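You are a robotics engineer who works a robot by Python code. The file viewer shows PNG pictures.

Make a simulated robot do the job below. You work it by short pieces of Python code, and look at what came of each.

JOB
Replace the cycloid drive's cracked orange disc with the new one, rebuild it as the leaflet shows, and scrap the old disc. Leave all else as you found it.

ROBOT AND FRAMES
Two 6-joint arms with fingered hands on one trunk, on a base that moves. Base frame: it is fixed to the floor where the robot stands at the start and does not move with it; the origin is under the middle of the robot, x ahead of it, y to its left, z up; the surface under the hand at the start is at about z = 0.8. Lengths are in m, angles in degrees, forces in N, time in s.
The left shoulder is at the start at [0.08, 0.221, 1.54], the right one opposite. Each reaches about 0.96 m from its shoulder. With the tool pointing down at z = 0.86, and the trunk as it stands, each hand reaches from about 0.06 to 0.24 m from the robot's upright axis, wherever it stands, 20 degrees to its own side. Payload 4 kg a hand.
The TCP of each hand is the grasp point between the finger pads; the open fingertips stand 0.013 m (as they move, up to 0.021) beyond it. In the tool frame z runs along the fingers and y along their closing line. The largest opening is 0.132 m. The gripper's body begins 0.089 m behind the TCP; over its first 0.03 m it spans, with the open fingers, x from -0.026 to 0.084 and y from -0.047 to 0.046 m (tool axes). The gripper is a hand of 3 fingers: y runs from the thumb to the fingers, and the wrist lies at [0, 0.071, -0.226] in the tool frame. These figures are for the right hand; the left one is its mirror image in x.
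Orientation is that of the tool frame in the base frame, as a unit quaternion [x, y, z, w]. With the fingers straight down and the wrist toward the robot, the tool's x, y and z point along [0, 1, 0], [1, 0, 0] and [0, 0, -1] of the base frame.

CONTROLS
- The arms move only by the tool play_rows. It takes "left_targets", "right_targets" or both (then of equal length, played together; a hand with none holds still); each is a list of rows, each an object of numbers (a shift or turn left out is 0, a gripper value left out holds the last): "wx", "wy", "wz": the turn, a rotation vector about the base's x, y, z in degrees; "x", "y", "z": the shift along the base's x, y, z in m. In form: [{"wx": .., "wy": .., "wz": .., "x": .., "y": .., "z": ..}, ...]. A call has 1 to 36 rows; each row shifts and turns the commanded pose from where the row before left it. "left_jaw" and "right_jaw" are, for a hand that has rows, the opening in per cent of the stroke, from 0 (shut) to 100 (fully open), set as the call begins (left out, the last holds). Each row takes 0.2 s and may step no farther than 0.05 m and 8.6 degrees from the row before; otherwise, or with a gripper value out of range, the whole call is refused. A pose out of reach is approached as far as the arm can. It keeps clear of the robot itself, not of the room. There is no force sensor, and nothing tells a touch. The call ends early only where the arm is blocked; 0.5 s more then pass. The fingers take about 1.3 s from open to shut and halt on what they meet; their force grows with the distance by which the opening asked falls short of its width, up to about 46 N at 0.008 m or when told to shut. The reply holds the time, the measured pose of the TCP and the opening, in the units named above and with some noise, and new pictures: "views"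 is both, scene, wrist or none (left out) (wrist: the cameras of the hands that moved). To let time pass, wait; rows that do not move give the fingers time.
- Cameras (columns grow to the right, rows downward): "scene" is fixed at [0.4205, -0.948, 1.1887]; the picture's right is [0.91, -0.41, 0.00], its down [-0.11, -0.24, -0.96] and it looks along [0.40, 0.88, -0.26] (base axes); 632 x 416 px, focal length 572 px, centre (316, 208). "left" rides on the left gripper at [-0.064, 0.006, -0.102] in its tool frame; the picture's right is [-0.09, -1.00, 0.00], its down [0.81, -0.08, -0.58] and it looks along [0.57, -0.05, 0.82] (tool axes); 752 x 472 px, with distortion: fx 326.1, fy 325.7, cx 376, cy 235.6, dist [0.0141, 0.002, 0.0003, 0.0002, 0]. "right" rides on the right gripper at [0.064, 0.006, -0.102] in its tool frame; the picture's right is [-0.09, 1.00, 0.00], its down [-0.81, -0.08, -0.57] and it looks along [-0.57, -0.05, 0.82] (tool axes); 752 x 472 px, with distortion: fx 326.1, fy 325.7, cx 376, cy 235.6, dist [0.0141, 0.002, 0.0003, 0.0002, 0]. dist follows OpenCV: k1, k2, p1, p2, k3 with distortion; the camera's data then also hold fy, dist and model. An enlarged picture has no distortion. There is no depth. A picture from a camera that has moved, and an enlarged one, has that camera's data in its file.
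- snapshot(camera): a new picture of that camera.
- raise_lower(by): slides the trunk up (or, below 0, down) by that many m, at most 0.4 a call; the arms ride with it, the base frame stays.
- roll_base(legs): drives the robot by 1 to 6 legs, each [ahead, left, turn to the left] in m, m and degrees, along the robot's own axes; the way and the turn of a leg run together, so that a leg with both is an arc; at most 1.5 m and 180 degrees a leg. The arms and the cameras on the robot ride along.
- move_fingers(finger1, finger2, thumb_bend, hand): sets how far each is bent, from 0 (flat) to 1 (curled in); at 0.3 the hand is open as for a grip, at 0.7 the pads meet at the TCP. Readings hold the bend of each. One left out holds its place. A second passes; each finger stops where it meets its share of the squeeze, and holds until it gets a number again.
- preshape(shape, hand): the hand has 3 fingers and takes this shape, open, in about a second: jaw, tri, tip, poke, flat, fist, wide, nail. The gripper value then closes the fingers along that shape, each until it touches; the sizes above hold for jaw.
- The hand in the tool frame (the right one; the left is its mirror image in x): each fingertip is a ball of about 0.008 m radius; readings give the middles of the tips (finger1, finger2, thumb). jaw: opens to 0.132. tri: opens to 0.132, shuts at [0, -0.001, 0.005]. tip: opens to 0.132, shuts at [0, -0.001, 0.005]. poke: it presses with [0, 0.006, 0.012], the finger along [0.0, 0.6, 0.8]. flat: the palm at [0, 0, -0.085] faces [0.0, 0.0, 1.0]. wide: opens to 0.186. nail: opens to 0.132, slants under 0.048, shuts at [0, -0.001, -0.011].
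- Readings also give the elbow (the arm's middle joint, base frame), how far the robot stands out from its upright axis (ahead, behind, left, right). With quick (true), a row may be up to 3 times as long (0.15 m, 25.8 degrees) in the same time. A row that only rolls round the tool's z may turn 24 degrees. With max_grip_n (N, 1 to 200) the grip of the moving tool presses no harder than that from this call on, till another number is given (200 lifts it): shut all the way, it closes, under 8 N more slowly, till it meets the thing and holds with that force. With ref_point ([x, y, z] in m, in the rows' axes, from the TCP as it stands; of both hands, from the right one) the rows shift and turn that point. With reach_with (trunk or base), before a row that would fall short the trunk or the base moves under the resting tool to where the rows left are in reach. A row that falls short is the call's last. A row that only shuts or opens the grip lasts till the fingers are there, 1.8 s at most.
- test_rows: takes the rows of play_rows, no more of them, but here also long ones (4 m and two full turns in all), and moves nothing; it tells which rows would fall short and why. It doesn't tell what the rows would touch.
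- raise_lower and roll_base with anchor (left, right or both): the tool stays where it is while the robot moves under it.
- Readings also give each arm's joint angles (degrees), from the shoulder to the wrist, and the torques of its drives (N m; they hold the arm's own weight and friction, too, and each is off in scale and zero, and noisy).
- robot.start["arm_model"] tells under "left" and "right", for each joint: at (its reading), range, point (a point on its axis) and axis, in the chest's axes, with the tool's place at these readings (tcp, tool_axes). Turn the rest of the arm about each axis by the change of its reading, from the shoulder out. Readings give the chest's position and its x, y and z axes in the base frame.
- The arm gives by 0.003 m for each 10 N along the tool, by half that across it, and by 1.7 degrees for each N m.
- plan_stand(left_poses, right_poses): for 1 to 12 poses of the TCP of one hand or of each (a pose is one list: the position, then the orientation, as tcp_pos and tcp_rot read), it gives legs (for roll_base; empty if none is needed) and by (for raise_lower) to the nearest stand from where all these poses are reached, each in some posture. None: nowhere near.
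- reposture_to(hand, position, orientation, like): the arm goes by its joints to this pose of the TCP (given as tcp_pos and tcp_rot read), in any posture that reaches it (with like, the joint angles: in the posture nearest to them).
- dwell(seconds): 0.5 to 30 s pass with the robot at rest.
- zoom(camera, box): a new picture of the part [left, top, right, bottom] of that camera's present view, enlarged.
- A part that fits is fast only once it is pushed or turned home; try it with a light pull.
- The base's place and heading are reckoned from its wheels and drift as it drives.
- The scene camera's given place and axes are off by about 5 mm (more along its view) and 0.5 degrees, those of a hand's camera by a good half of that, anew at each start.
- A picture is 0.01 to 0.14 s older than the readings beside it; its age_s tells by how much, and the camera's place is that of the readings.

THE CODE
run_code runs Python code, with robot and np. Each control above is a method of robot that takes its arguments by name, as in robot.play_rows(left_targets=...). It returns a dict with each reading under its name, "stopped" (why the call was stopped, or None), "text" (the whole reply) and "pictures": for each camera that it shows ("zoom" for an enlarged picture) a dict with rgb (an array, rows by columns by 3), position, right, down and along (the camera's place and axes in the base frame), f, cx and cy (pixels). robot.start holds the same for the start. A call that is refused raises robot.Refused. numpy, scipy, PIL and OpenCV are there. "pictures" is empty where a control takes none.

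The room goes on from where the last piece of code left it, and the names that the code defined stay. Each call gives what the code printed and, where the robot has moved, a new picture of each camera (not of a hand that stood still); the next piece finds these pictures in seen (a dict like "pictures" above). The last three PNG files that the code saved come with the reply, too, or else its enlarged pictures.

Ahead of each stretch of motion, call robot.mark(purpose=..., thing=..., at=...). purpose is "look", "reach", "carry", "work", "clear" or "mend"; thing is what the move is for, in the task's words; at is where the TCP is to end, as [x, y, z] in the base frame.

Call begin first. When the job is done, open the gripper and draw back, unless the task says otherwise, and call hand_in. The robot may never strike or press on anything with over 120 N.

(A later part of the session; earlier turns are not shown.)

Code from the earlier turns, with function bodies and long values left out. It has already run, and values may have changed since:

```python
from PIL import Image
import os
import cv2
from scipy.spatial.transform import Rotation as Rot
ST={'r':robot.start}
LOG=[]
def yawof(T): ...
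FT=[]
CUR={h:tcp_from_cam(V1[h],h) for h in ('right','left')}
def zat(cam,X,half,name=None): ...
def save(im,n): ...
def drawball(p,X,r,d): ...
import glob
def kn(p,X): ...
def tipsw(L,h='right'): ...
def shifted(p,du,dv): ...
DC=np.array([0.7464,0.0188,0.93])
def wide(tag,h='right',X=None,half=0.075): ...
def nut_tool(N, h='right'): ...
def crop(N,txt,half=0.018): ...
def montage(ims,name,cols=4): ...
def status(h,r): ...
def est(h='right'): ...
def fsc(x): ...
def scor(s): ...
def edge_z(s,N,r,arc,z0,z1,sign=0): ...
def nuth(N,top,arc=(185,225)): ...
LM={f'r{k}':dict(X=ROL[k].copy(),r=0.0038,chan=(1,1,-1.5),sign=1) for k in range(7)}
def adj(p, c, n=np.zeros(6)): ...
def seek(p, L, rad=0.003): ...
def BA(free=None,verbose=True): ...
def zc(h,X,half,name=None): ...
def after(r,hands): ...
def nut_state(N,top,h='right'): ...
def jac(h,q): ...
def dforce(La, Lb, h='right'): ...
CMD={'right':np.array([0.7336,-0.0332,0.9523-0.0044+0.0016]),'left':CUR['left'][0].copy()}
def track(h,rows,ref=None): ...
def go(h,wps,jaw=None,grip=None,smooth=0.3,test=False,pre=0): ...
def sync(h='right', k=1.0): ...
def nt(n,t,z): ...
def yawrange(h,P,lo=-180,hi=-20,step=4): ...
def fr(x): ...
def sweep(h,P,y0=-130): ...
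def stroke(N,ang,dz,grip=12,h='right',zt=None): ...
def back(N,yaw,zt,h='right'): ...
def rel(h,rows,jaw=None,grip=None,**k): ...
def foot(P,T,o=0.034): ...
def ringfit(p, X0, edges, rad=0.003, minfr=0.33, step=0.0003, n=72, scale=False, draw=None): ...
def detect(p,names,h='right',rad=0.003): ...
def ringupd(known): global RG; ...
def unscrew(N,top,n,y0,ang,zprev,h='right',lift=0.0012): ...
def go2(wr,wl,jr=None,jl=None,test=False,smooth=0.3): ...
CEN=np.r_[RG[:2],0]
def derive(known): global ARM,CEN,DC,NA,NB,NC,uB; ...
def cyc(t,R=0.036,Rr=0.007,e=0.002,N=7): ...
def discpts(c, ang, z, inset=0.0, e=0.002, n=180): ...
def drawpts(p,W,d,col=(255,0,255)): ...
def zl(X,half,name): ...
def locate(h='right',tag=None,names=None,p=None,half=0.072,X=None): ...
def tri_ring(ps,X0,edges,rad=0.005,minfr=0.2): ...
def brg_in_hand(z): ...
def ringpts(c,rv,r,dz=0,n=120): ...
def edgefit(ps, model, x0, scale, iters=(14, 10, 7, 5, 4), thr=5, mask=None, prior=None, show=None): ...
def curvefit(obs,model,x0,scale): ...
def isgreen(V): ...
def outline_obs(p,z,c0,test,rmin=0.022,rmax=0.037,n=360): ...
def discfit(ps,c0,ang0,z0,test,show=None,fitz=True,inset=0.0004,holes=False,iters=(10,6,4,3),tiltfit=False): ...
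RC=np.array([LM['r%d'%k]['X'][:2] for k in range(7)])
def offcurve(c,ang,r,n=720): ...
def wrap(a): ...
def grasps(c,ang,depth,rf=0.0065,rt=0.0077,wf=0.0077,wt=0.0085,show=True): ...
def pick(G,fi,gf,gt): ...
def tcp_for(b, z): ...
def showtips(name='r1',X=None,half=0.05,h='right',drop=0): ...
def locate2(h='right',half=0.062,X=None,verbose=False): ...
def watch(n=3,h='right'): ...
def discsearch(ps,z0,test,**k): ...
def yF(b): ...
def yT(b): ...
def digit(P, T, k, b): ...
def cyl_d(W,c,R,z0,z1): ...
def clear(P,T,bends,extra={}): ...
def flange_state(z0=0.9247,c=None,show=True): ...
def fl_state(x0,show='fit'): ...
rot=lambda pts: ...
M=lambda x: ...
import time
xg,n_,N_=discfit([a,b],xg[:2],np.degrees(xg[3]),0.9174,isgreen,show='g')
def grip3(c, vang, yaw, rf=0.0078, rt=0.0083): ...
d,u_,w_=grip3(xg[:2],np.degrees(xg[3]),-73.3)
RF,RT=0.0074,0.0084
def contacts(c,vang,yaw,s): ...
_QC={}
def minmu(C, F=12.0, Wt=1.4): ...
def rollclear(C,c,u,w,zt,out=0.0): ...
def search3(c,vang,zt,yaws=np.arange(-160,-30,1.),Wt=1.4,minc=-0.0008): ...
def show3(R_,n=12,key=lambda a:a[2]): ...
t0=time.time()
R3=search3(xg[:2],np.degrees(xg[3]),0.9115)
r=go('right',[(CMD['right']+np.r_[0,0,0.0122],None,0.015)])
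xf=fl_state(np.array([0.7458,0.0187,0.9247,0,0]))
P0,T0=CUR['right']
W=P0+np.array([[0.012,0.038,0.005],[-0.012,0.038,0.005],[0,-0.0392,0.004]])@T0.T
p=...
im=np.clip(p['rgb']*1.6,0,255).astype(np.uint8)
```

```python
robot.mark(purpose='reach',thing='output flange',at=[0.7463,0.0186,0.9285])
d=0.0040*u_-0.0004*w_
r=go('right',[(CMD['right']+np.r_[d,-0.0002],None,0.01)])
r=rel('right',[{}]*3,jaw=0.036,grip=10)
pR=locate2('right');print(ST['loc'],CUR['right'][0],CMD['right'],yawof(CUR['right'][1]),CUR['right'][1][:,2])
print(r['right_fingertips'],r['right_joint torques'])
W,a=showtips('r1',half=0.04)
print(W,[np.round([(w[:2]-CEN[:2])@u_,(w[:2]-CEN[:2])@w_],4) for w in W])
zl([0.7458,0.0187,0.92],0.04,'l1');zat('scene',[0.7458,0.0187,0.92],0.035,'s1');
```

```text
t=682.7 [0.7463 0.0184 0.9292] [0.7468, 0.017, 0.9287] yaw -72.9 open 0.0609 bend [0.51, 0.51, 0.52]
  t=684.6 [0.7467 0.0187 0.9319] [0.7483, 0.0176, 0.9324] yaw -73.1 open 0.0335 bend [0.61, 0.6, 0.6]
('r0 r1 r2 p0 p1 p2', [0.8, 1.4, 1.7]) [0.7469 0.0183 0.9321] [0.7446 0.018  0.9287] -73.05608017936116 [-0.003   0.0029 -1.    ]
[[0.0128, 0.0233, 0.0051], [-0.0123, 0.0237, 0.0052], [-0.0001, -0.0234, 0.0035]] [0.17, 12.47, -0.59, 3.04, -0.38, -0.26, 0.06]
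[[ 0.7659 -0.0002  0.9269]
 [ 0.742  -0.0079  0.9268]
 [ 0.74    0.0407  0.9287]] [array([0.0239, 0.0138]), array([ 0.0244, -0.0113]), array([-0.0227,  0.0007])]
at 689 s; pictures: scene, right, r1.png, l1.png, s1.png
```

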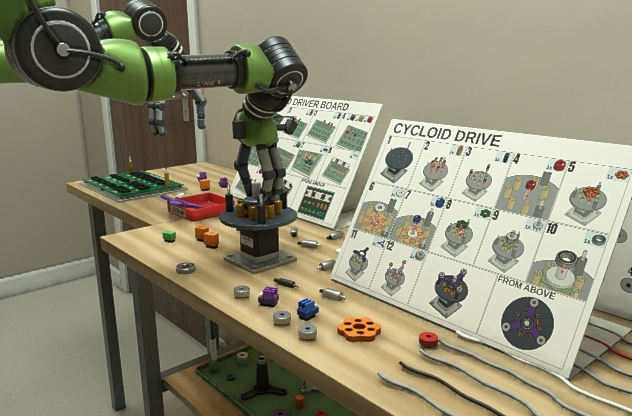

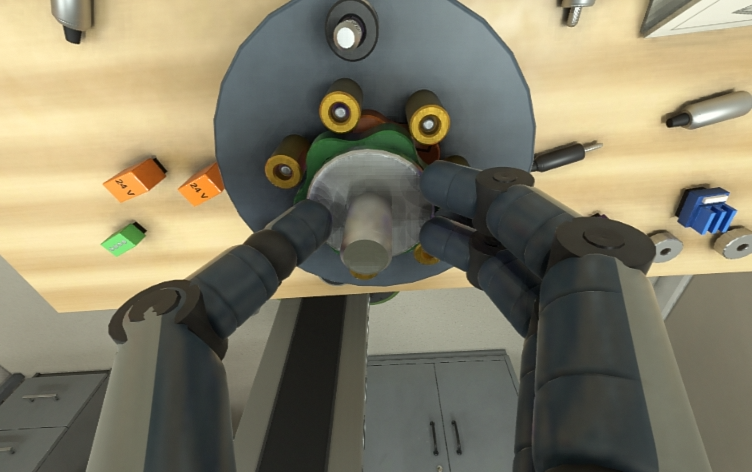

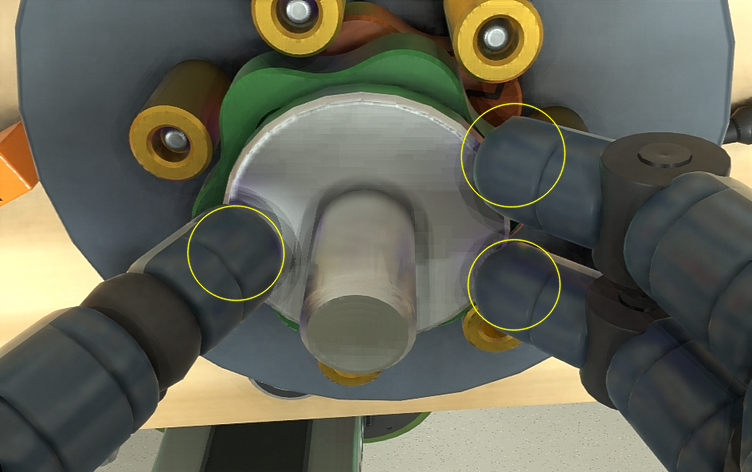

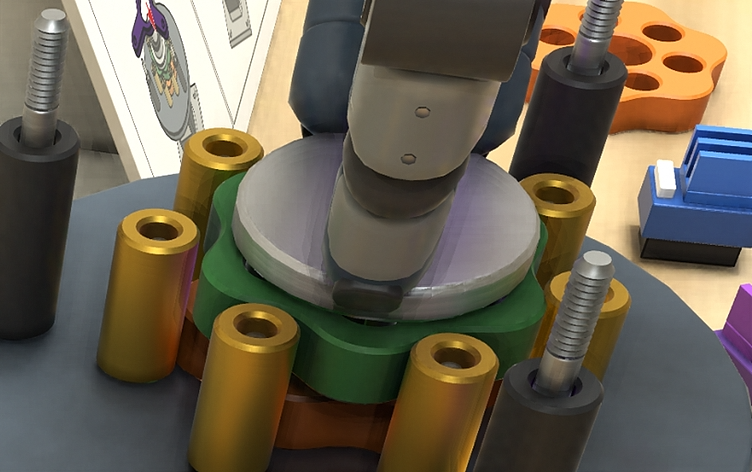

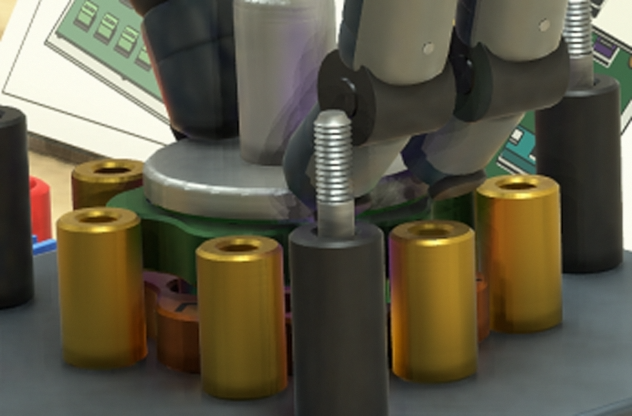

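```python
robot.mark(purpose='mend',thing='output flange',at=[0.746,0.0186,0.931])
r=rel('right',[{'z':0.002},{},{}],jaw=0.061,grip=20)
pR=locate2('right');print(ST['loc'],CUR['right'][0],CMD['right'],yawof(CUR['right'][1]),CUR['right'][1][:,2])
print(r['right_fingertips'],r['right_joint torques'])
W,a=showtips('r1',half=0.04)
zl([0.7458,0.0187,0.92],0.04,'l1');zat('scene',[0.7458,0.0187,0.92],0.035,'s1');
```

```text
t=690.0 [0.7449 0.0174 0.9305] [0.7467, 0.0184, 0.9322] yaw -73.0 open 0.0601 bend [0.52, 0.52, 0.52]
('r0 r1 r2 r3 r5 p0 p1 p2', [1.6, 1.6, 2.5]) [0.7455 0.0182 0.9308] [0.7446 0.018  0.9307] -73.01522073170803 [-0.0059  0.0023 -1.    ]
[[0.0116, 0.0385, 0.0047], [-0.0119, 0.0375, 0.0048], [-0.0005, -0.0388, 0.0036]] [-0.44, 18.84, -0.58, 5.23, 0.23, -0.22, 0.05]
at 690 s; pictures: scene, right, r1.png, l1.png, s1.png
```

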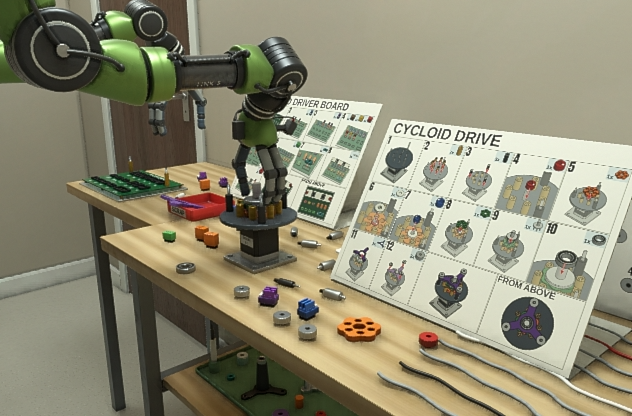

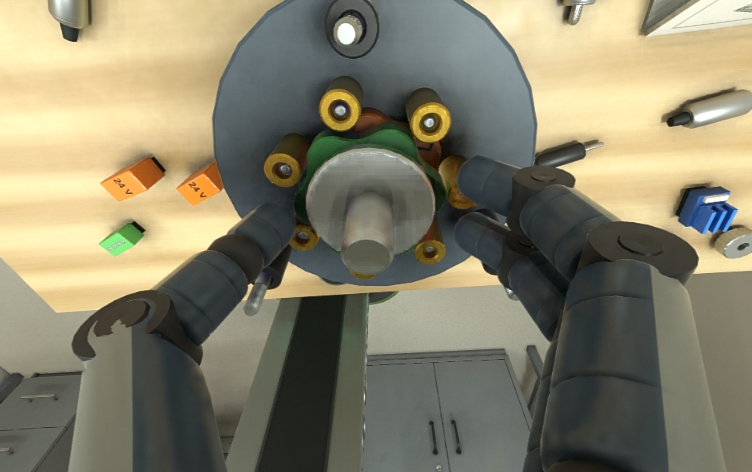

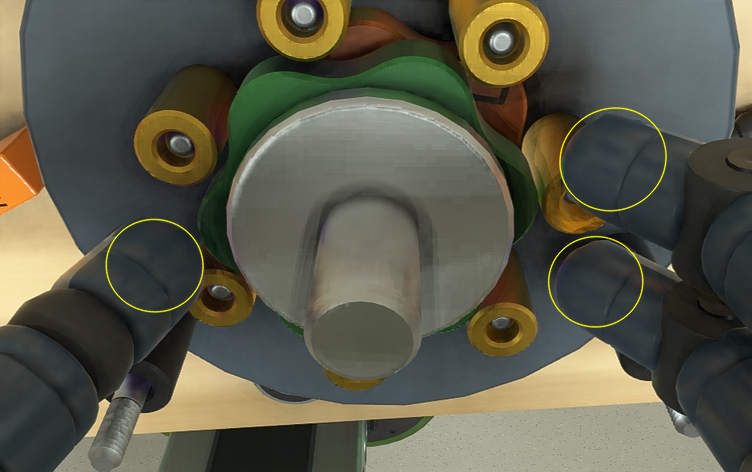

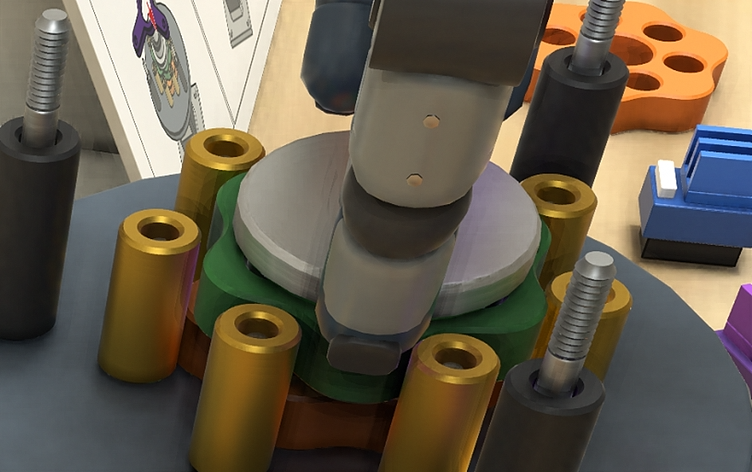

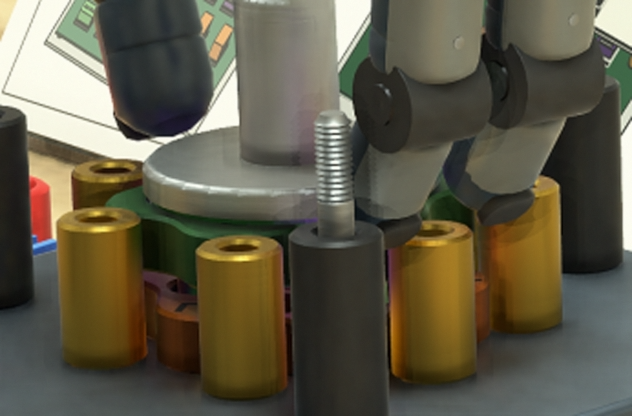

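```python
pL=locate2('left')
a=zc('right',[0.7458,0.0187,0.917],0.04);b=zc('left',[0.7458,0.0187,0.917],0.04)
xg=discsearch([a,b],0.9174,isgreen)
xg,n_,N_=discfit([a,b],xg[:2],np.degrees(xg[3]),0.9174,isgreen,show='g')
print(xg,np.degrees(xg[3]),n_,N_, 'ecc',np.degrees(np.arctan2(*(xg[:2]-CEN[:2])[::-1])),np.linalg.norm(xg[:2]-CEN[:2]))
# are the rollers free? compare each roller's centre with the stored landmark
q=zc('right',DC,0.05)
for k in range(7):
    for cam in ('right','left'):
        q=zc(cam,LM['r%d'%k]['X'],0.012)
        s=ringfit(q,LM['r%d'%k]['X'],LM['r%d'%k]['edges'],0.001,minfr=0.3,step=0.0001)
        print(k,cam,None if not s else (np.round((s[0]-LM['r%d'%k]['X'])*1e3,2),round(s[2],2)),end=' | ')
    print()
save(zc('right',LM['r1']['X'],0.012)['rgb'],'r1')
print(LM['r0'],LM['p0'])
```

```text
[ 0.7446  0.0205  0.917   0.3169 -0.0002] 18.2 123 215
[ 0.7446  0.0205  0.917   0.3193 -0.0002] 18.3 111 210
[0.7441 0.0205 0.9172 0.2901 0.    ] 16.6 97 205
[ 0.7446  0.0205  0.917   0.3176 -0.0002] 18.19680999423251 121 214 ecc 125.18116676554254 0.0021547476503459805
0 right (array([ 0.48, -0.06,  0.  ]), np.float64(0.91)) | 0 left (array([0.25, 0.14, 0.  ]), np.float64(0.68)) | 
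1 right (array([ 0.53, -0.14,  0.  ]), np.float64(1.0)) | 1 left (array([0.34, 0.1 , 0.  ]), np.float64(0.84)) | 
2 right (array([0.03, 0.36, 0.  ]), np.float64(0.44)) | 2 left (array([0.02, 0.44, 0.  ]), np.float64(0.64)) | 
3 right None | 3 left (array([-0.3 ,  0.34,  0.  ]), np.float64(0.78)) | 
4 right None | 4 left (array([-0.33, -0.14,  0.  ]), np.float64(0.58)) | 
5 right (array([0.72, 0.65, 0.  ]), np.float64(0.31)) | 5 left (array([-0.4 ,  0.02,  0.  ]), np.float64(0.67)) | 
6 right (array([ 0.25, -0.39,  0.  ]), np.float64(0.38)) | 6 left None | 
{'X': array([0.7793, 0.0053, 0.9188]), 'r': 0.0038, 'chan': (1, 1, -1.5), 'sign': 1, 'edges': [(0.00393, 1, (0.7, 0.7, -0.6)), (0.00636, -1, (0.7, 0.7, -0.6))], 'sig': 0.0003} {'X': array([0.7793, 0.0053, 0.9155]), 'edges': [(0.0016, -1, (0, 0.3, 1.2))], 'minfr': 0.55, 'sig': 0.0001}
at 690 s; pictures: g.png, r1.png
```

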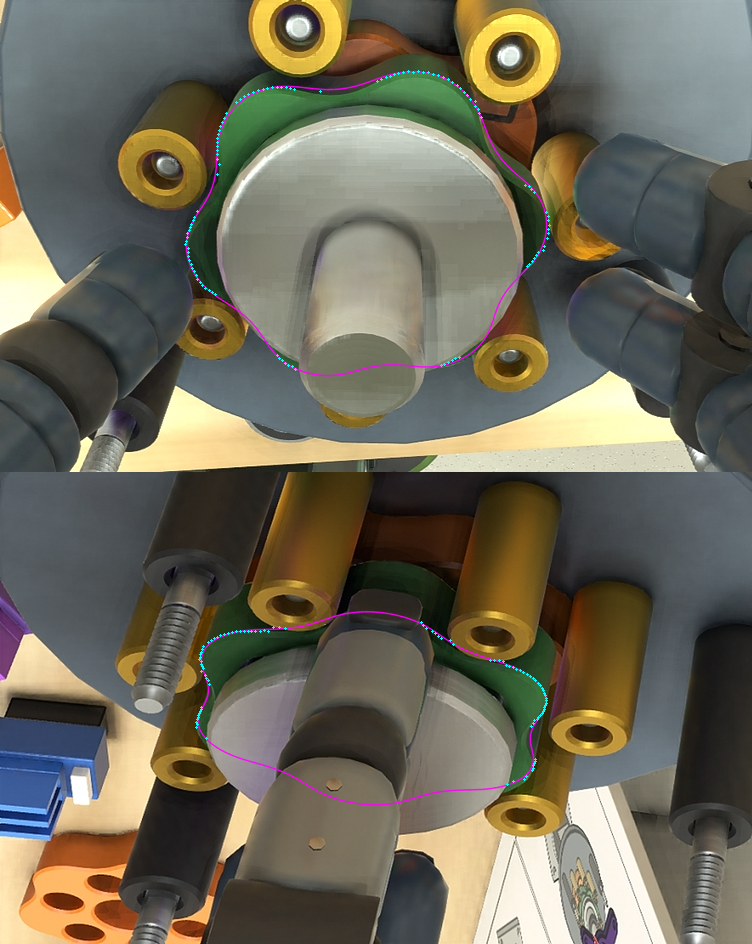

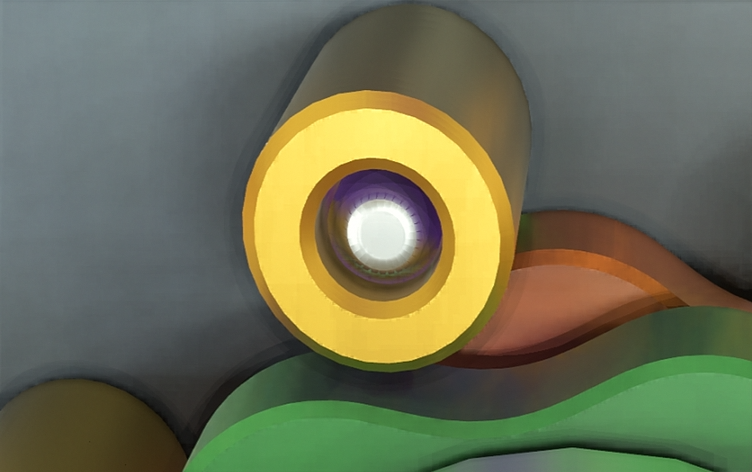

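```python
r6=RC[6]+np.array([0.0002,-0.0003])
off=CUR['right'][0]-CMD['right'];print(off)
Pt=xg[:2]-0.0025*u_;Pt=Pt+w_*((r6-Pt)@w_)
robot.mark(purpose='reach',thing='green disc with the output flange on it',at=[Pt[0],Pt[1],0.9165])
r=go('right',[(np.r_[Pt-np.array([0.0011,0.0002]),0.9305],None,0.015),(np.r_[Pt-np.array([0.0013,0.0002]),0.9115],None,0.015)])
pR=locate2('right');print(ST['loc'],CUR['right'][0],CMD['right'],yawof(CUR['right'][1]),CUR['right'][1][:,2])
print(r['right_fingertips'],r['right_joint torques'])
W,a=showtips('r1',half=0.045)
print(W,[np.round([(w[:2]-r6)@u_,(w[:2]-r6)@w_],4) for w in W])
zl([0.7458,0.0187,0.915],0.04,'l1');zat('scene',[0.7458,0.0107,0.912],0.03,'s1');
```

```text
[0.0009 0.0002 0.0001]
  t=692.5 [0.7455 0.0232 0.9232] [0.7458, 0.0227, 0.9243] yaw -73.4 open 0.0606 bend [0.52, 0.52, 0.52]
('r0 r1 r2 r3 r5 p0 p1 p2', [2.3, 3.1, 3.5]) [0.7453 0.0235 0.9232] [0.7433 0.0229 0.9115] -73.41635133179646 [ 0.0104 -0.0259 -0.9996]
[[0.0125, 0.0377, 0.0039], [-0.012, 0.0379, 0.0043], [-0.0005, -0.0388, 0.0036]] [-0.03, 5.39, -0.44, -0.17, -0.3, 1.31, -0.88]
[[ 0.768  -0.0091  0.9204]
 [ 0.7446 -0.0163  0.92  ]
 [ 0.7338  0.0604  0.9186]] [array([-0.0033,  0.0131]), array([-0.0032, -0.0114]), array([-0.0798,  0.0003])]
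at 693 s; pictures: scene, right, r1.png, l1.png, s1.png
```

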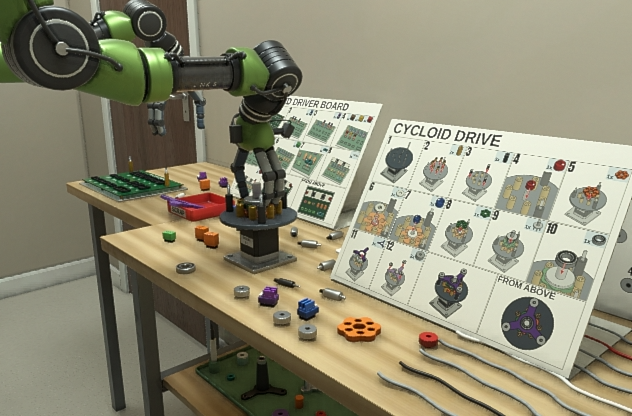

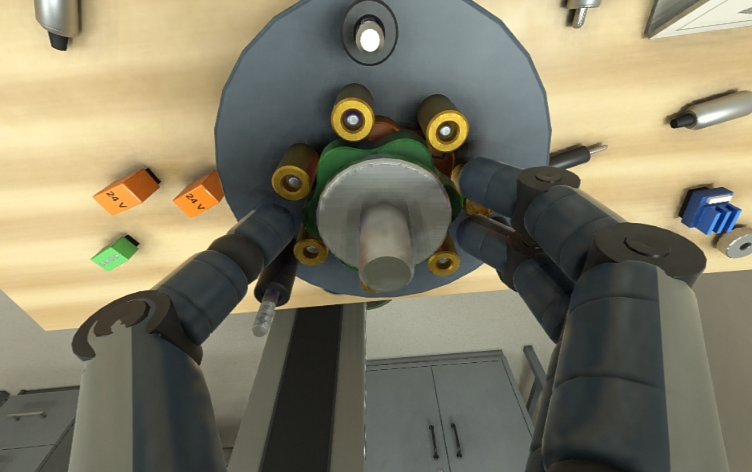

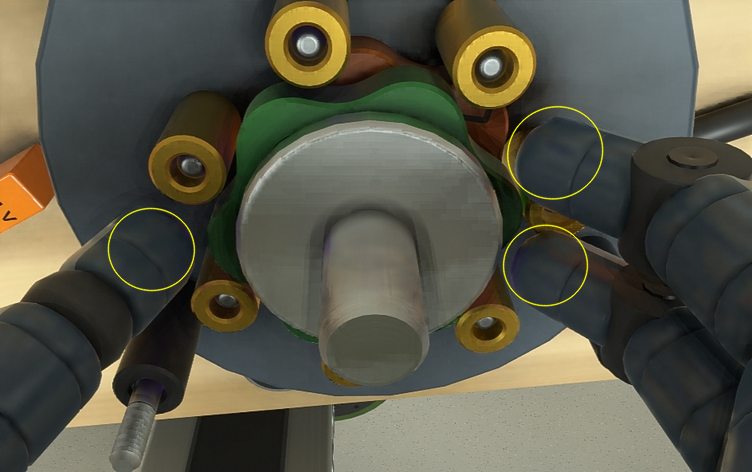

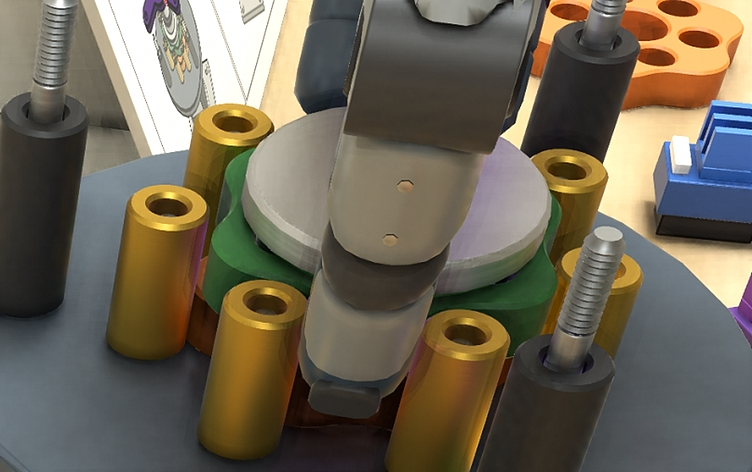

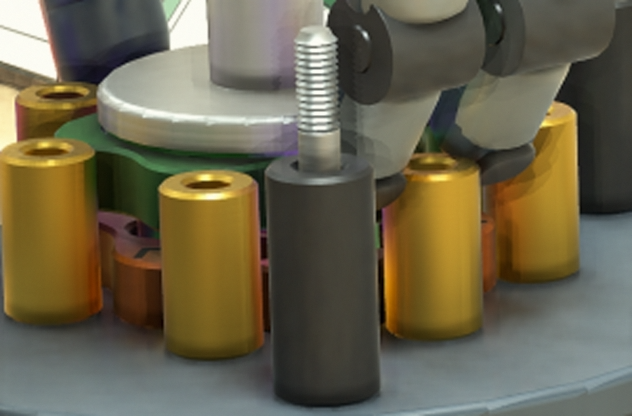

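```python
print(len(LOG),[k for k in LOG[-1].keys()])
for i,l in enumerate(LOG):
    if l['clock']>330:
        T=Rot.from_quat(l['right_tcp_rot']).as_matrix()
        ft=np.array(l['right_fingertips'])*1e3
        print(i,l['clock'],np.round((np.array(l['right_tcp_pos'])-[CEN[0],CEN[1],0])*1e3).astype(int),'%.0f/%.0f'%(yawof(T),np.degrees(np.arccos(-T[2,2]))),l['right_shape'][:4],'%.1f'%(l['right_opening']*1e3),np.round(ft[:,1]).astype(int),'%.1f'%l['right_joint torques'][3])
```

```text
34.7 [ 25  25 -25] 5.1
110 404.7 [   0 -211 1000] -152/0 jaw 34.7 [ 25  25 -25] 5.7
111 406.5 [   1 -211 1000] -152/0 jaw 34.7 [ 25  25 -25] 5.7
112 407.5 [   0 -211 1000] -152/0 jaw 34.7 [ 25  25 -25] 5.5
113 409.2 [   1 -211 1000] -152/0 jaw 34.7 [ 25  25 -25] 5.8
114 412.9 [  0   3 998] -140/0 jaw 34.7 [ 25  25 -25] 5.8
115 415.1 [  4  -1 952] -140/0 jaw 26.8 [ 21  22 -23] 5.6
116 415.7 [  2  -1 950] -140/0 jaw 26.8 [ 21  22 -23] 6.0
117 417.7 [  3  -1 955] -140/0 jaw 0.0 [-4 -4  2] 3.4
118 424.2 [  3   1 952] -140/0 jaw 0.0 [-5 -6  3] 4.3
119 428.8 [ 11   6 973] -140/0 jaw 0.0 [ 1  1 -1] 5.9
120 433.2 [  1   1 974] -140/0 jaw 28.2 [ 22  24 -24] 6.1
121 434.6 [ -1   0 951] -140/0 jaw 23.4 [ 20  20 -21] 5.6
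122 436.2 [ -1   0 948] -140/0 jaw 9.6 [ 12  11 -12] 5.8
123 437.7 [ -1   1 954] -140/0 jaw 9.6 [ 13  13 -14] 5.9
124 439.4 [ -1  -1 951] -140/0 jaw 10.9 [ 13  13 -14] 5.3
125 440.3 [ -2   0 951] -140/0 jaw 7.8 [10 10 -9] 5.8
126 442.4 [ -1  -1 955] -140/0 jaw 5.9 [ 9  9 -8] 5.8
127 444.2 [ -1  -1 955] -140/0 jaw 43.6 [ 30  30 -32] 5.7
128 445.8 [ -3  -2 937] -140/0 jaw 37.2 [ 28  28 -29] 5.5
129 446.7 [ -1  -1 938] -140/0 jaw 26.8 [ 21  21 -22] 5.6
130 448.3 [ -2   0 944] -140/0 jaw 23.0 [ 19  18 -20] 5.6
131 449.9 [ -1  -2 970] -146/0 jaw 41.4 [ 28  28 -29] 6.2
132 450.8 [ -1  -2 970] -146/0 nail 129.9 [ 71  73 -74] 5.8
133 453.1 [ -1  -2 970] -146/0 nail 43.8 [ 29  30 -31] 5.7
134 455.3 [ -2   0 922] -138/0 nail 40.2 [ 28  28 -29] 5.6
135 457.0 [ -1   1 923] -138/0 nail 24.8 [ 20  20 -20] 4.8
136 458.5 [ -3   0 927] -138/0 nail 23.9 [ 20  19 -20] 5.7
137 460.0 [ -3   1 937] -138/0 nail 21.7 [ 18  19 -20] 5.7
138 462.0 [ -1  -1 924] -138/0 nail 36.0 [ 25  26 -27] 5.4
139 463.1 [  0   0 923] -138/0 nail 24.4 [ 21  20 -18] 5.2
140 464.3 [ -1  -1 930] -138/0 nail 22.9 [ 20  19 -20] 6.0
141 465.2 [ -3   0 938] -138/0 nail 23.2 [ 20  19 -20] 6.1
142 468.8 [-137   10  822] -138/0 nail 23.5 [ 21  20 -19] 5.4
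143 470.4 [-139   10  801] -138/0 nail 23.9 [ 20  19 -20] 3.6
144 472.9 [-138    9  835] -138/0 nail 35.4 [ 26  26 -28] 5.8
145 475.6 [  0   2 979] -138/0 nail 35.4 [ 26  26 -28] 5.6
146 476.5 [  0   2 979] -138/0 jaw 131.3 [ 74  74 -74] 5.4
147 481.1 [ -1   0 941] -138/0 jaw 20.3 [ 18  17 -19] 5.5
148 482.4 [  0   2 939] -138/0 jaw 8.8 [ 9 10 -9] 5.4
149 483.8 [  1   0 946] -138/0 jaw 6.3 [ 7  7 -6] 5.7
150 485.1 [  0   1 945] -138/0 jaw 3.9 [ 8  7 -9] 5.2
151 487.1 [  2   0 939] -138/0 jaw 19.7 [ 18  18 -19] 5.6
152 488.7 [  2   0 939] -138/0 jaw 6.8 [  9  11 -11] 5.2
153 491.1 [  1   0 947] -138/0 jaw 2.3 [  8   9 -10] 6.0
154 493.5 [ -1   1 964] -138/0 jaw 24.1 [ 20  20 -21] 6.1
155 494.4 [ -1   0 964] -138/0 nail 131.7 [ 73  73 -74] 5.8
156 497.7 [ -2  -1 959] -138/0 nail 46.6 [ 31  31 -34] 5.8
157 499.5 [ -2  -3 920] -138/0 nail 46.6 [ 31  31 -34] 5.5
158 500.5 [ -2  -2 917] -138/0 nail 46.6 [ 31  31 -34] 5.3
159 502.1 [ -2  -1 917] -138/0 nail 23.8 [ 16  17 -16] 5.0
160 509.2 [ -3   4 944] -138/0 nail 30.4 [ 23  23 -24] 5.8
161 510.5 [ -4   4 945] -138/0 fing 17.2 [ 15  23 -16] 5.7
162 511.8 [ -4   4 940] -138/0 fing 30.8 [ 18  34 -26] 5.8
163 512.8 [ -4   4 940] -138/0 fing 36.4 [ 24  37 -26] 5.6
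164 514.1 [ -6   6 942] -138/0 fing 4.8 [10 37 -6] 5.0
165 514.8 [ -6   7 942] -138/0 fing 4.7 [10 37 -6] 4.8
166 516.2 [ -5   4 940] -138/0 fing 49.9 [ 29  37 -34] 5.9
167 517.5 [  5   1 942] -138/0 fing 62.2 [ 38  37 -40] 5.6
168 518.8 [  5   1 941] -138/0 fing 29.0 [ 21  22 -21] 5.8
169 520.2 [  5   2 941] -138/0 fing 10.1 [ 10  11 -12] 5.0
170 523.7 [  3   1 947] -138/0 fing 9.8 [ 10  11 -12] 5.3
171 529.5 [  4   1 946] -138/0 fing 9.9 [ 10  10 -12] 5.0
172 530.9 [  3   1 945] -138/0 fing 3.2 [ 6  4 -9] 5.5
173 532.2 [  3  -1 949] -138/0 fing 3.5 [  2   2 -12] 6.2
174 534.1 [  4   0 959] -138/0 fing 0.5 [  1   2 -11] 6.3
175 535.6 [  8   1 964] -138/0 fing 0.4 [-1  4 -9] 5.6
176 536.6 [  8   1 964] -138/0 fing 27.0 [ 18  22 -22] 5.8
177 538.2 [  3   1 939] -138/0 fing 29.5 [ 21  22 -22] 5.5
178 539.6 [  3   1 938] -138/0 fing 1.0 [ 1  1 -9] 5.6
179 540.9 [  3   1 938] -138/0 fing 0.3 [ -2  -2 -11] 6.1
180 543.1 [  2   2 953] -138/0 fing 8.8 [13  5 -9] 5.7
181 544.5 [  2   2 953] -138/0 fing 52.1 [ 33  31 -33] 6.1
182 547.5 [  0   5 938] -69/0 fing 52.1 [ 33  32 -35] 5.8
183 548.5 [ -1   6 937] -69/0 fing 61.2 [ 37  54 -38] 5.1
184 550.1 [  0   3 917] -69/0 fing 61.2 [ 37  54 -38] 5.3
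185 551.4 [ -1   5 919] -69/0 fing 48.8 [ 33  54 -30] 4.7
186 553.1 [ -1   5 919] -69/0 fing 54.7 [ 36  54 -33] 4.4
187 561.5 [ -1   2 916] -70/0 fing 56.0 [ 32  55 -38] 4.5
188 563.0 [ -1   3 916] -70/0 fing 55.9 [ 32  54 -38] 4.3
189 563.9 [ -1   3 916] -69/0 fing 56.0 [ 33  54 -38] 4.8
190 565.7 [  1   2 925] -69/0 fing 47.9 [ 28  54 -34] 3.0
191 569.8 [ -1   3 925] -70/0 fing 65.1 [ 40  54 -40] 5.1
192 571.1 [  0   5 916] -69/2 fing 65.2 [ 40  54 -40] 5.2
193 572.5 [  1   3 917] -70/2 fing 46.4 [ 26  54 -35] 3.4
194 575.0 [  2   4 916] -70/1 fing 45.8 [ 26  54 -32] 3.9
195 578.6 [ -2   3 918] -69/2 fing 55.4 [ 33  54 -37] 4.4
196 579.1 [ -2   3 918] -69/2 fing 55.4 [ 33  54 -37] 4.8
197 580.3 [  2   3 919] -70/1 fing 47.1 [ 27  54 -36] 3.9
198 584.0 [  3   4 919] -70/2 fing 45.2 [ 25  54 -34] 3.2
199 586.3 [ -1   4 917] -70/2 fing 66.4 [ 40  54 -41] 5.1
200 588.2 [  1 -10 930] -62/19 fing 65.6 [ 39  54 -41] 5.0
201 589.0 [  1 -10 930] -62/19 fing 48.4 [ 32  54 -31] 5.1
202 589.6 [  1 -10 928] -62/19 fing 48.4 [ 31  54 -31] 4.6
203 590.9 [  1 -10 928] -62/19 fing 34.0 [ 24  54 -23] 4.5
204 591.6 [  1 -10 928] -62/19 fing 34.3 [ 24  54 -23] 4.0
205 598.8 [  1 -10 928] -62/19 fing 33.9 [ 24  54 -24] 4.7
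206 606.0 [  4  -8 932] -68/19 fing 34.2 [ 24  54 -24] 4.3
207 611.9 [  4  -7 932] -68/20 fing 45.8 [ 35  54 -24] 4.8
208 613.6 [ -1  -9 930] -60/20 fing 44.3 [ 34  54 -24] 4.4
209 615.1 [ -3 -10 932] -60/20 fing 22.1 [ 23  54 -12] 4.4
210 616.3 [ -3 -10 932] -60/20 fing 21.7 [ 22  54 -13] 4.5
211 617.5 [ -1  -8 930] -60/19 fing 41.6 [ 24  54 -31] 4.4
212 618.1 [ -1  -8 930] -60/19 fing 41.3 [ 24  54 -31] 4.8
213 619.0 [ -1  -8 930] -60/19 fing 47.0 [ 24  54 -38] 4.7
214 621.0 [  1  -4 936] -76/20 fing 48.5 [ 26  54 -38] 6.1
215 621.9 [  1  -4 936] -76/20 fing 57.2 [ 26  54 -46] 5.9
216 623.3 [  1  -7 937] -76/19 fing 55.5 [ 24  27 -46] 5.9
217 624.3 [  1  -7 936] -76/19 fing 55.4 [ 24  27 -46] 5.9
218 626.3 [  1   0 927] -76/8 fing 55.3 [ 24  24 -46] 4.8
219 630.1 [  1  -3 935] -76/10 fing 57.8 [ 27  27 -46] 3.9
220 637.7 [  1  -2 937] -76/10 fing 55.5 [ 24  25 -46] 3.9
221 638.9 [  1  -2 937] -76/10 fing 65.7 [ 34  53 -46] 5.2
222 640.7 [  1  -9 931] -62/20 fing 65.7 [ 34  54 -46] 4.9
223 641.8 [  2  -9 933] -62/19 fing 52.2 [ 21  54 -46] 3.2
224 642.5 [  2 -10 932] -62/19 fing 51.5 [ 20  54 -46] 3.2
225 655.1 [  4  -6 937] -76/19 fing 49.2 [ 18  54 -46] 4.2
226 656.4 [  3  -5 939] -76/19 fing 48.5 [ 17  54 -46] 4.8
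227 657.5 [  3  -5 939] -76/19 fing 61.3 [ 30  54 -46] 5.2
228 658.3 [  3  -5 939] -76/19 fing 46.4 [ 30  30 -31] 5.2
229 660.1 [  2  -4 930] -74/21 fing 49.3 [ 34  30 -31] 4.2
230 664.2 [  2  -4 930] -74/21 fing 26.1 [ 25  27 -14] 5.0
231 664.9 [  2  -4 929] -74/21 fing 25.5 [ 24  25 -16] 5.3
232 666.8 [  0  -4 936] -74/21 fing 28.4 [ 25  26 -17] 6.4
233 668.4 [  1  -6 938] -73/21 fing 29.1 [ 25  26 -18] 7.6
234 669.2 [  1  -6 940] -73/21 fing 31.0 [ 28  26 -18] 7.6
235 670.3 [  1 -11 947] -74/21 fing 16.9 [ 17  22 -12] 4.7
236 671.5 [  4  -9 945] -74/21 fing 57.3 [ 34  33 -39] 5.3
237 672.0 [  4  -9 945] -74/21 fing 57.2 [ 34  33 -39] 5.0
238 673.5 [ -1   1 950] -74/0 fing 57.1 [ 32  33 -39] 5.5
239 674.4 [ -1   1 949] -74/0 jaw 132.2 [ 73  74 -75] 5.2
240 677.4 [  1   2 935] -73/0 jaw 60.3 [ 38  38 -39] 5.1
241 679.5 [  1   3 924] -73/1 jaw 60.6 [ 38  38 -39] 2.0
242 681.4 [  1   2 929] -73/0 jaw 60.7 [ 38  38 -39] 5.4
243 682.7 [  1  -2 929] -73/0 jaw 60.9 [ 38  38 -39] 5.0
244 684.6 [  2  -1 932] -73/0 jaw 33.5 [ 23  24 -23] 3.0
245 690.0 [  1   0 932] -73/0 jaw 60.1 [ 38  38 -39] 5.2
246 692.5 [  0   4 924] -73/2 jaw 60.6 [ 38  38 -39] -0.2
at 693 s; pictures: none, as the robot has not moved
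```

```python
print(set((f[0],f[1]) for f in FT))
fs_=sorted(glob.glob('*'),key=os.path.getmtime) if hasattr(glob,'glob') else None
print(os.getcwd(),len(fs_));print(fs_[-40:])
named=[f for f in fs_ if not f[0].isdigit()];print(named)
print(LOG[148])
```

```text
{('right', 'jaw'), ('right', 'fingers'), ('left', 'jaw'), ('right', 'nail')}
/workdir/runs/start0 29
['now.json', 'printed.txt', 'z1.png', 'z2.png', 'z3.png', 'ref1.png', 'ref2.png', 'ref3.png', 'l2.png', 'l3.png', 'or.png', 'ol.png', 'tips.png', 'cmp.png', 'leaf.png', 'o1.png', 'seq.png', 'v_scene.png', 'v_left.png', 'v_right.png', 'a.png', 'b.png', 'c.png', 'fit.png', 'g.png', 'r1.png', 'l1.png', 's1.png', 'pics']
['now.json', 'printed.txt', 'z1.png', 'z2.png', 'z3.png', 'ref1.png', 'ref2.png', 'ref3.png', 'l2.png', 'l3.png', 'or.png', 'ol.png', 'tips.png', 'cmp.png', 'leaf.png', 'o1.png', 'seq.png', 'v_scene.png', 'v_left.png', 'v_right.png', 'a.png', 'b.png', 'c.png', 'fit.png', 'g.png', 'r1.png', 'l1.png', 's1.png', 'pics']
{'stopped': None, 'clock': 482.4, 'left_tcp_pos': [0.682, 0.3447, 1.0192], 'left_tcp_rot': [0.852, -0.524, 0.0, 0.0], 'left_opening': 0.0996, 'left_shape': 'jaw', 'left_bend': [0.4, 0.4, 0.4], 'left_fingertips': [[-0.0119, 0.057, 0.005], [0.012, 0.058, 0.0057], [0.0002, -0.0593, 0.0042]], 'left_joint angles': [-8.3, 5.2, 0.0, 103.9, -15.6, -72.0, -156.6], 'left_joint torques': [2.51, 11.01, 1.57, 7.91, -0.42, 0.89, -0.44], 'left_elbow': [0.2814, 0.2953, 1.1703], 'right_tcp_pos': [0.7463, 0.0207, 0.9386], 'right_tcp_rot': [0.913, -0.407, 0.002, 0.001], 'right_opening': 0.0088, 'right_shape': 'jaw', 'right_bend': [0.7, 0.7, 0.68], 'right_fingertips': [[0.0114, 0.0087, 0.0037], [-0.0126, 0.0098, 0.0034], [0.0001, -0.0086, 0.0021]], 'right_joint angles': [-4.7, 4.2, 0.0, 91.7, 18.6, -60.0,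 150.1], 'right_joint torques': [0.14, 15.07, -0.57, 5.36, 0.01, 0.36, 0.04], 'right_elbow': [0.3599, -0.1272, 1.1655], "right joints allow a turn about the tool's z of": [10.0, -100.0], 'trunk travel left (down, up)': [-0.792, 0.048], 'robot x, y, heading': [0.1784, 0.0578, 11.7], 'stands out': [0.631, 0.29, 0.302, 0.298], 'chest position': [0.1781, 0.058, 1.5392], 'chest axes': [[0.9794, 0.2018, -0.0021], [-0.2018, 0.9794, 0.0], [0.002, 0.0004, 1.0]]}
at 693 s; pictures: none, as the robot has not moved
```

```python
fs_=sorted(glob.glob('pics/*.png'));print(len(fs_));print(fs_[:5],fs_[-10:])
sc=[f for f in fs_ if 'scene' in f];print(len(sc));print([os.path.basename(f) for f in sc[-70:]])
```

```text
2056
['pics/000_left.png', 'pics/000_right.png', 'pics/000_scene.png', 'pics/001_left.png', 'pics/001_right.png'] ['pics/992_right.png', 'pics/993_right.png', 'pics/994_zoom.png', 'pics/995_scene.png', 'pics/996_zoom.png', 'pics/997_left.png', 'pics/997_right.png', 'pics/997_scene.png', 'pics/998_right.png', 'pics/999_scene.png']
257
['549_scene.png', '561_scene.png', '573_scene.png', '575_scene.png', '586_scene.png', '598_scene.png', '610_scene.png', '622_scene.png', '634_scene.png', '646_scene.png', '658_scene.png', '670_scene.png', '682_scene.png', '684_scene.png', '689_scene.png', '692_scene.png', '695_scene.png', '702_scene.png', '705_scene.png', '711_scene.png', '718_scene.png', '720_scene.png', '727_scene.png', '733_scene.png', '740_scene.png', '746_scene.png', '750_scene.png', '753_scene.png', '758_scene.png', '760_scene.png', '769_scene.png', '771_scene.png', '772_scene.png', '779_scene.png', '783_scene.png', '787_scene.png', '791_scene.png', '799_scene.png', '803_scene.png', '807_scene.png', '811_scene.png', '817_scene.png', '821_scene.png', '827_scene.png', '832_scene.png',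 '838_scene.png', '846_scene.png', '850_scene.png', '856_scene.png', '866_scene.png', '870_scene.png', '883_scene.png', '887_scene.png', '893_scene.png', '904_scene.png', '906_scene.png', '914_scene.png', '920_scene.png', '929_scene.png', '933_scene.png', '947_scene.png', '951_scene.png', '971_scene.png', '975_scene.png', '983_scene.png', '989_scene.png', '991_scene.png', '995_scene.png', '997_scene.png', '999_scene.png']
at 693 s; pictures: none, as the robot has not moved
```

```python
def num(f): return int(os.path.basename(f).split('_')[0])
zs_=sorted([f for f in glob.glob('pics/*zoom.png') if 860<=num(f)<=1060],key=num)
zs_=[f for f in zs_ if Image.open(f).size[0]==632]
print([num(f) for f in zs_])
def sheet(fl,name,cols=5,w=316,h=208):
    rows=(len(fl)+cols-1)//cols;S=np.zeros((rows*h,cols*w,3),np.uint8)
    for i,f in enumerate(fl):
        im=np.array(Image.open(f).convert('RGB').resize((w,h),Image.LANCZOS));cv2.putText(im,str(num(f)),(4,16),0,0.55,(255,0,0),2)
        S[i//cols*h:(i//cols+1)*h,i%cols*w:(i%cols+1)*w]=im
    Image.fromarray(S).save(name+'.png')
sheet(zs_[:25],'seq')
if len(zs_)>25: sheet(zs_[25:50],'cmp')
```

```text
[867, 888, 905, 915, 930, 948, 972, 984, 996, 1000, 1024, 1034]
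at 693 s; pictures: seq.png
```

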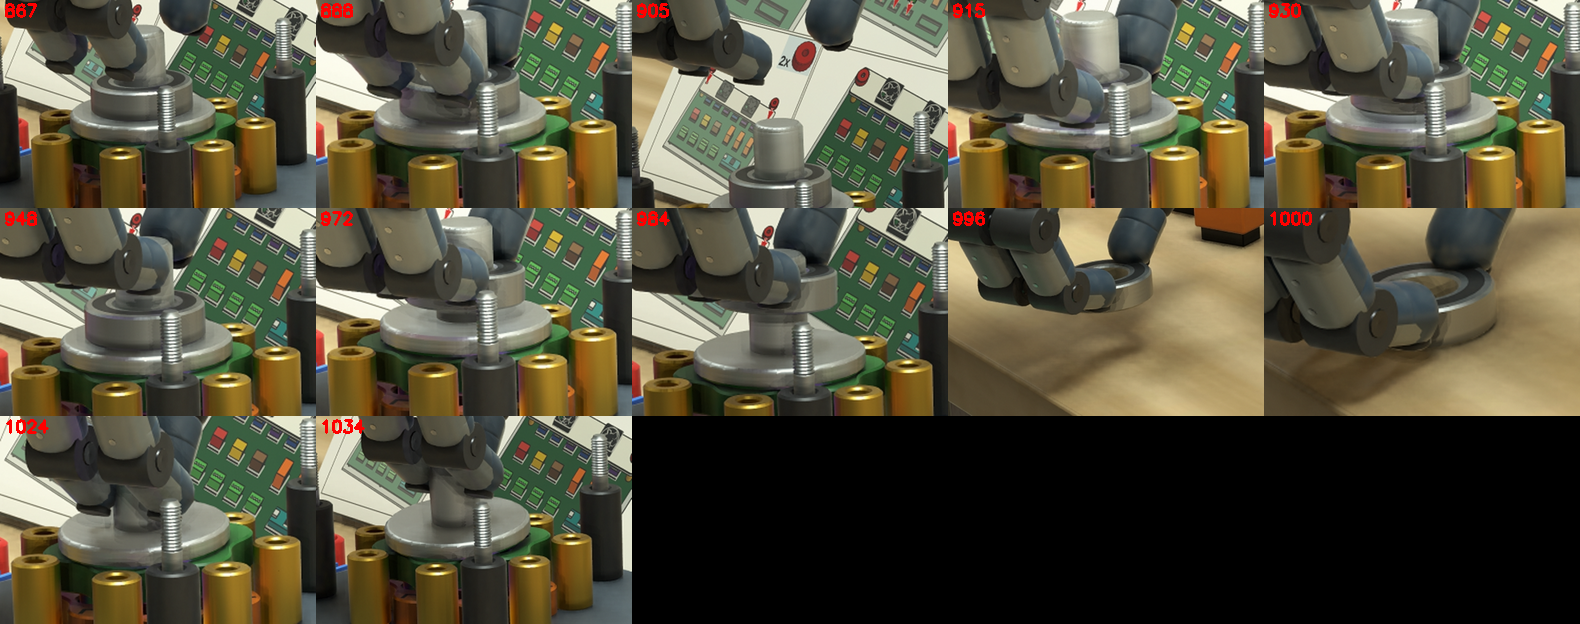

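```python
al_=sorted([f for f in glob.glob('pics/*zoom.png') if 1005<=num(f)<=1110],key=num)
print([(num(f),Image.open(f).size[0]) for f in al_])
sheet(al_[:24],'seq',cols=4,w=400,h=252)
sheet(al_[24:48],'cmp',cols=4,w=400,h=252)
```

```text
[(1009, 752), (1011, 752), (1013, 752), (1017, 752), (1020, 752), (1022, 752), (1024, 632), (1026, 752), (1030, 752), (1032, 752), (1034, 632), (1036, 752), (1041, 752), (1043, 752), (1045, 752), (1049, 752), (1051, 752), (1053, 752), (1057, 752), (1059, 752), (1061, 632), (1063, 752), (1069, 752), (1071, 752), (1073, 752), (1076, 752), (1078, 752), (1080, 752), (1082, 632), (1086, 752), (1088, 752), (1091, 752), (1093, 752), (1095, 752), (1097, 752), (1099, 752), (1103, 752), (1105, 752), (1108, 752), (1110, 752)]
at 693 s; pictures: seq.png, cmp.png
```

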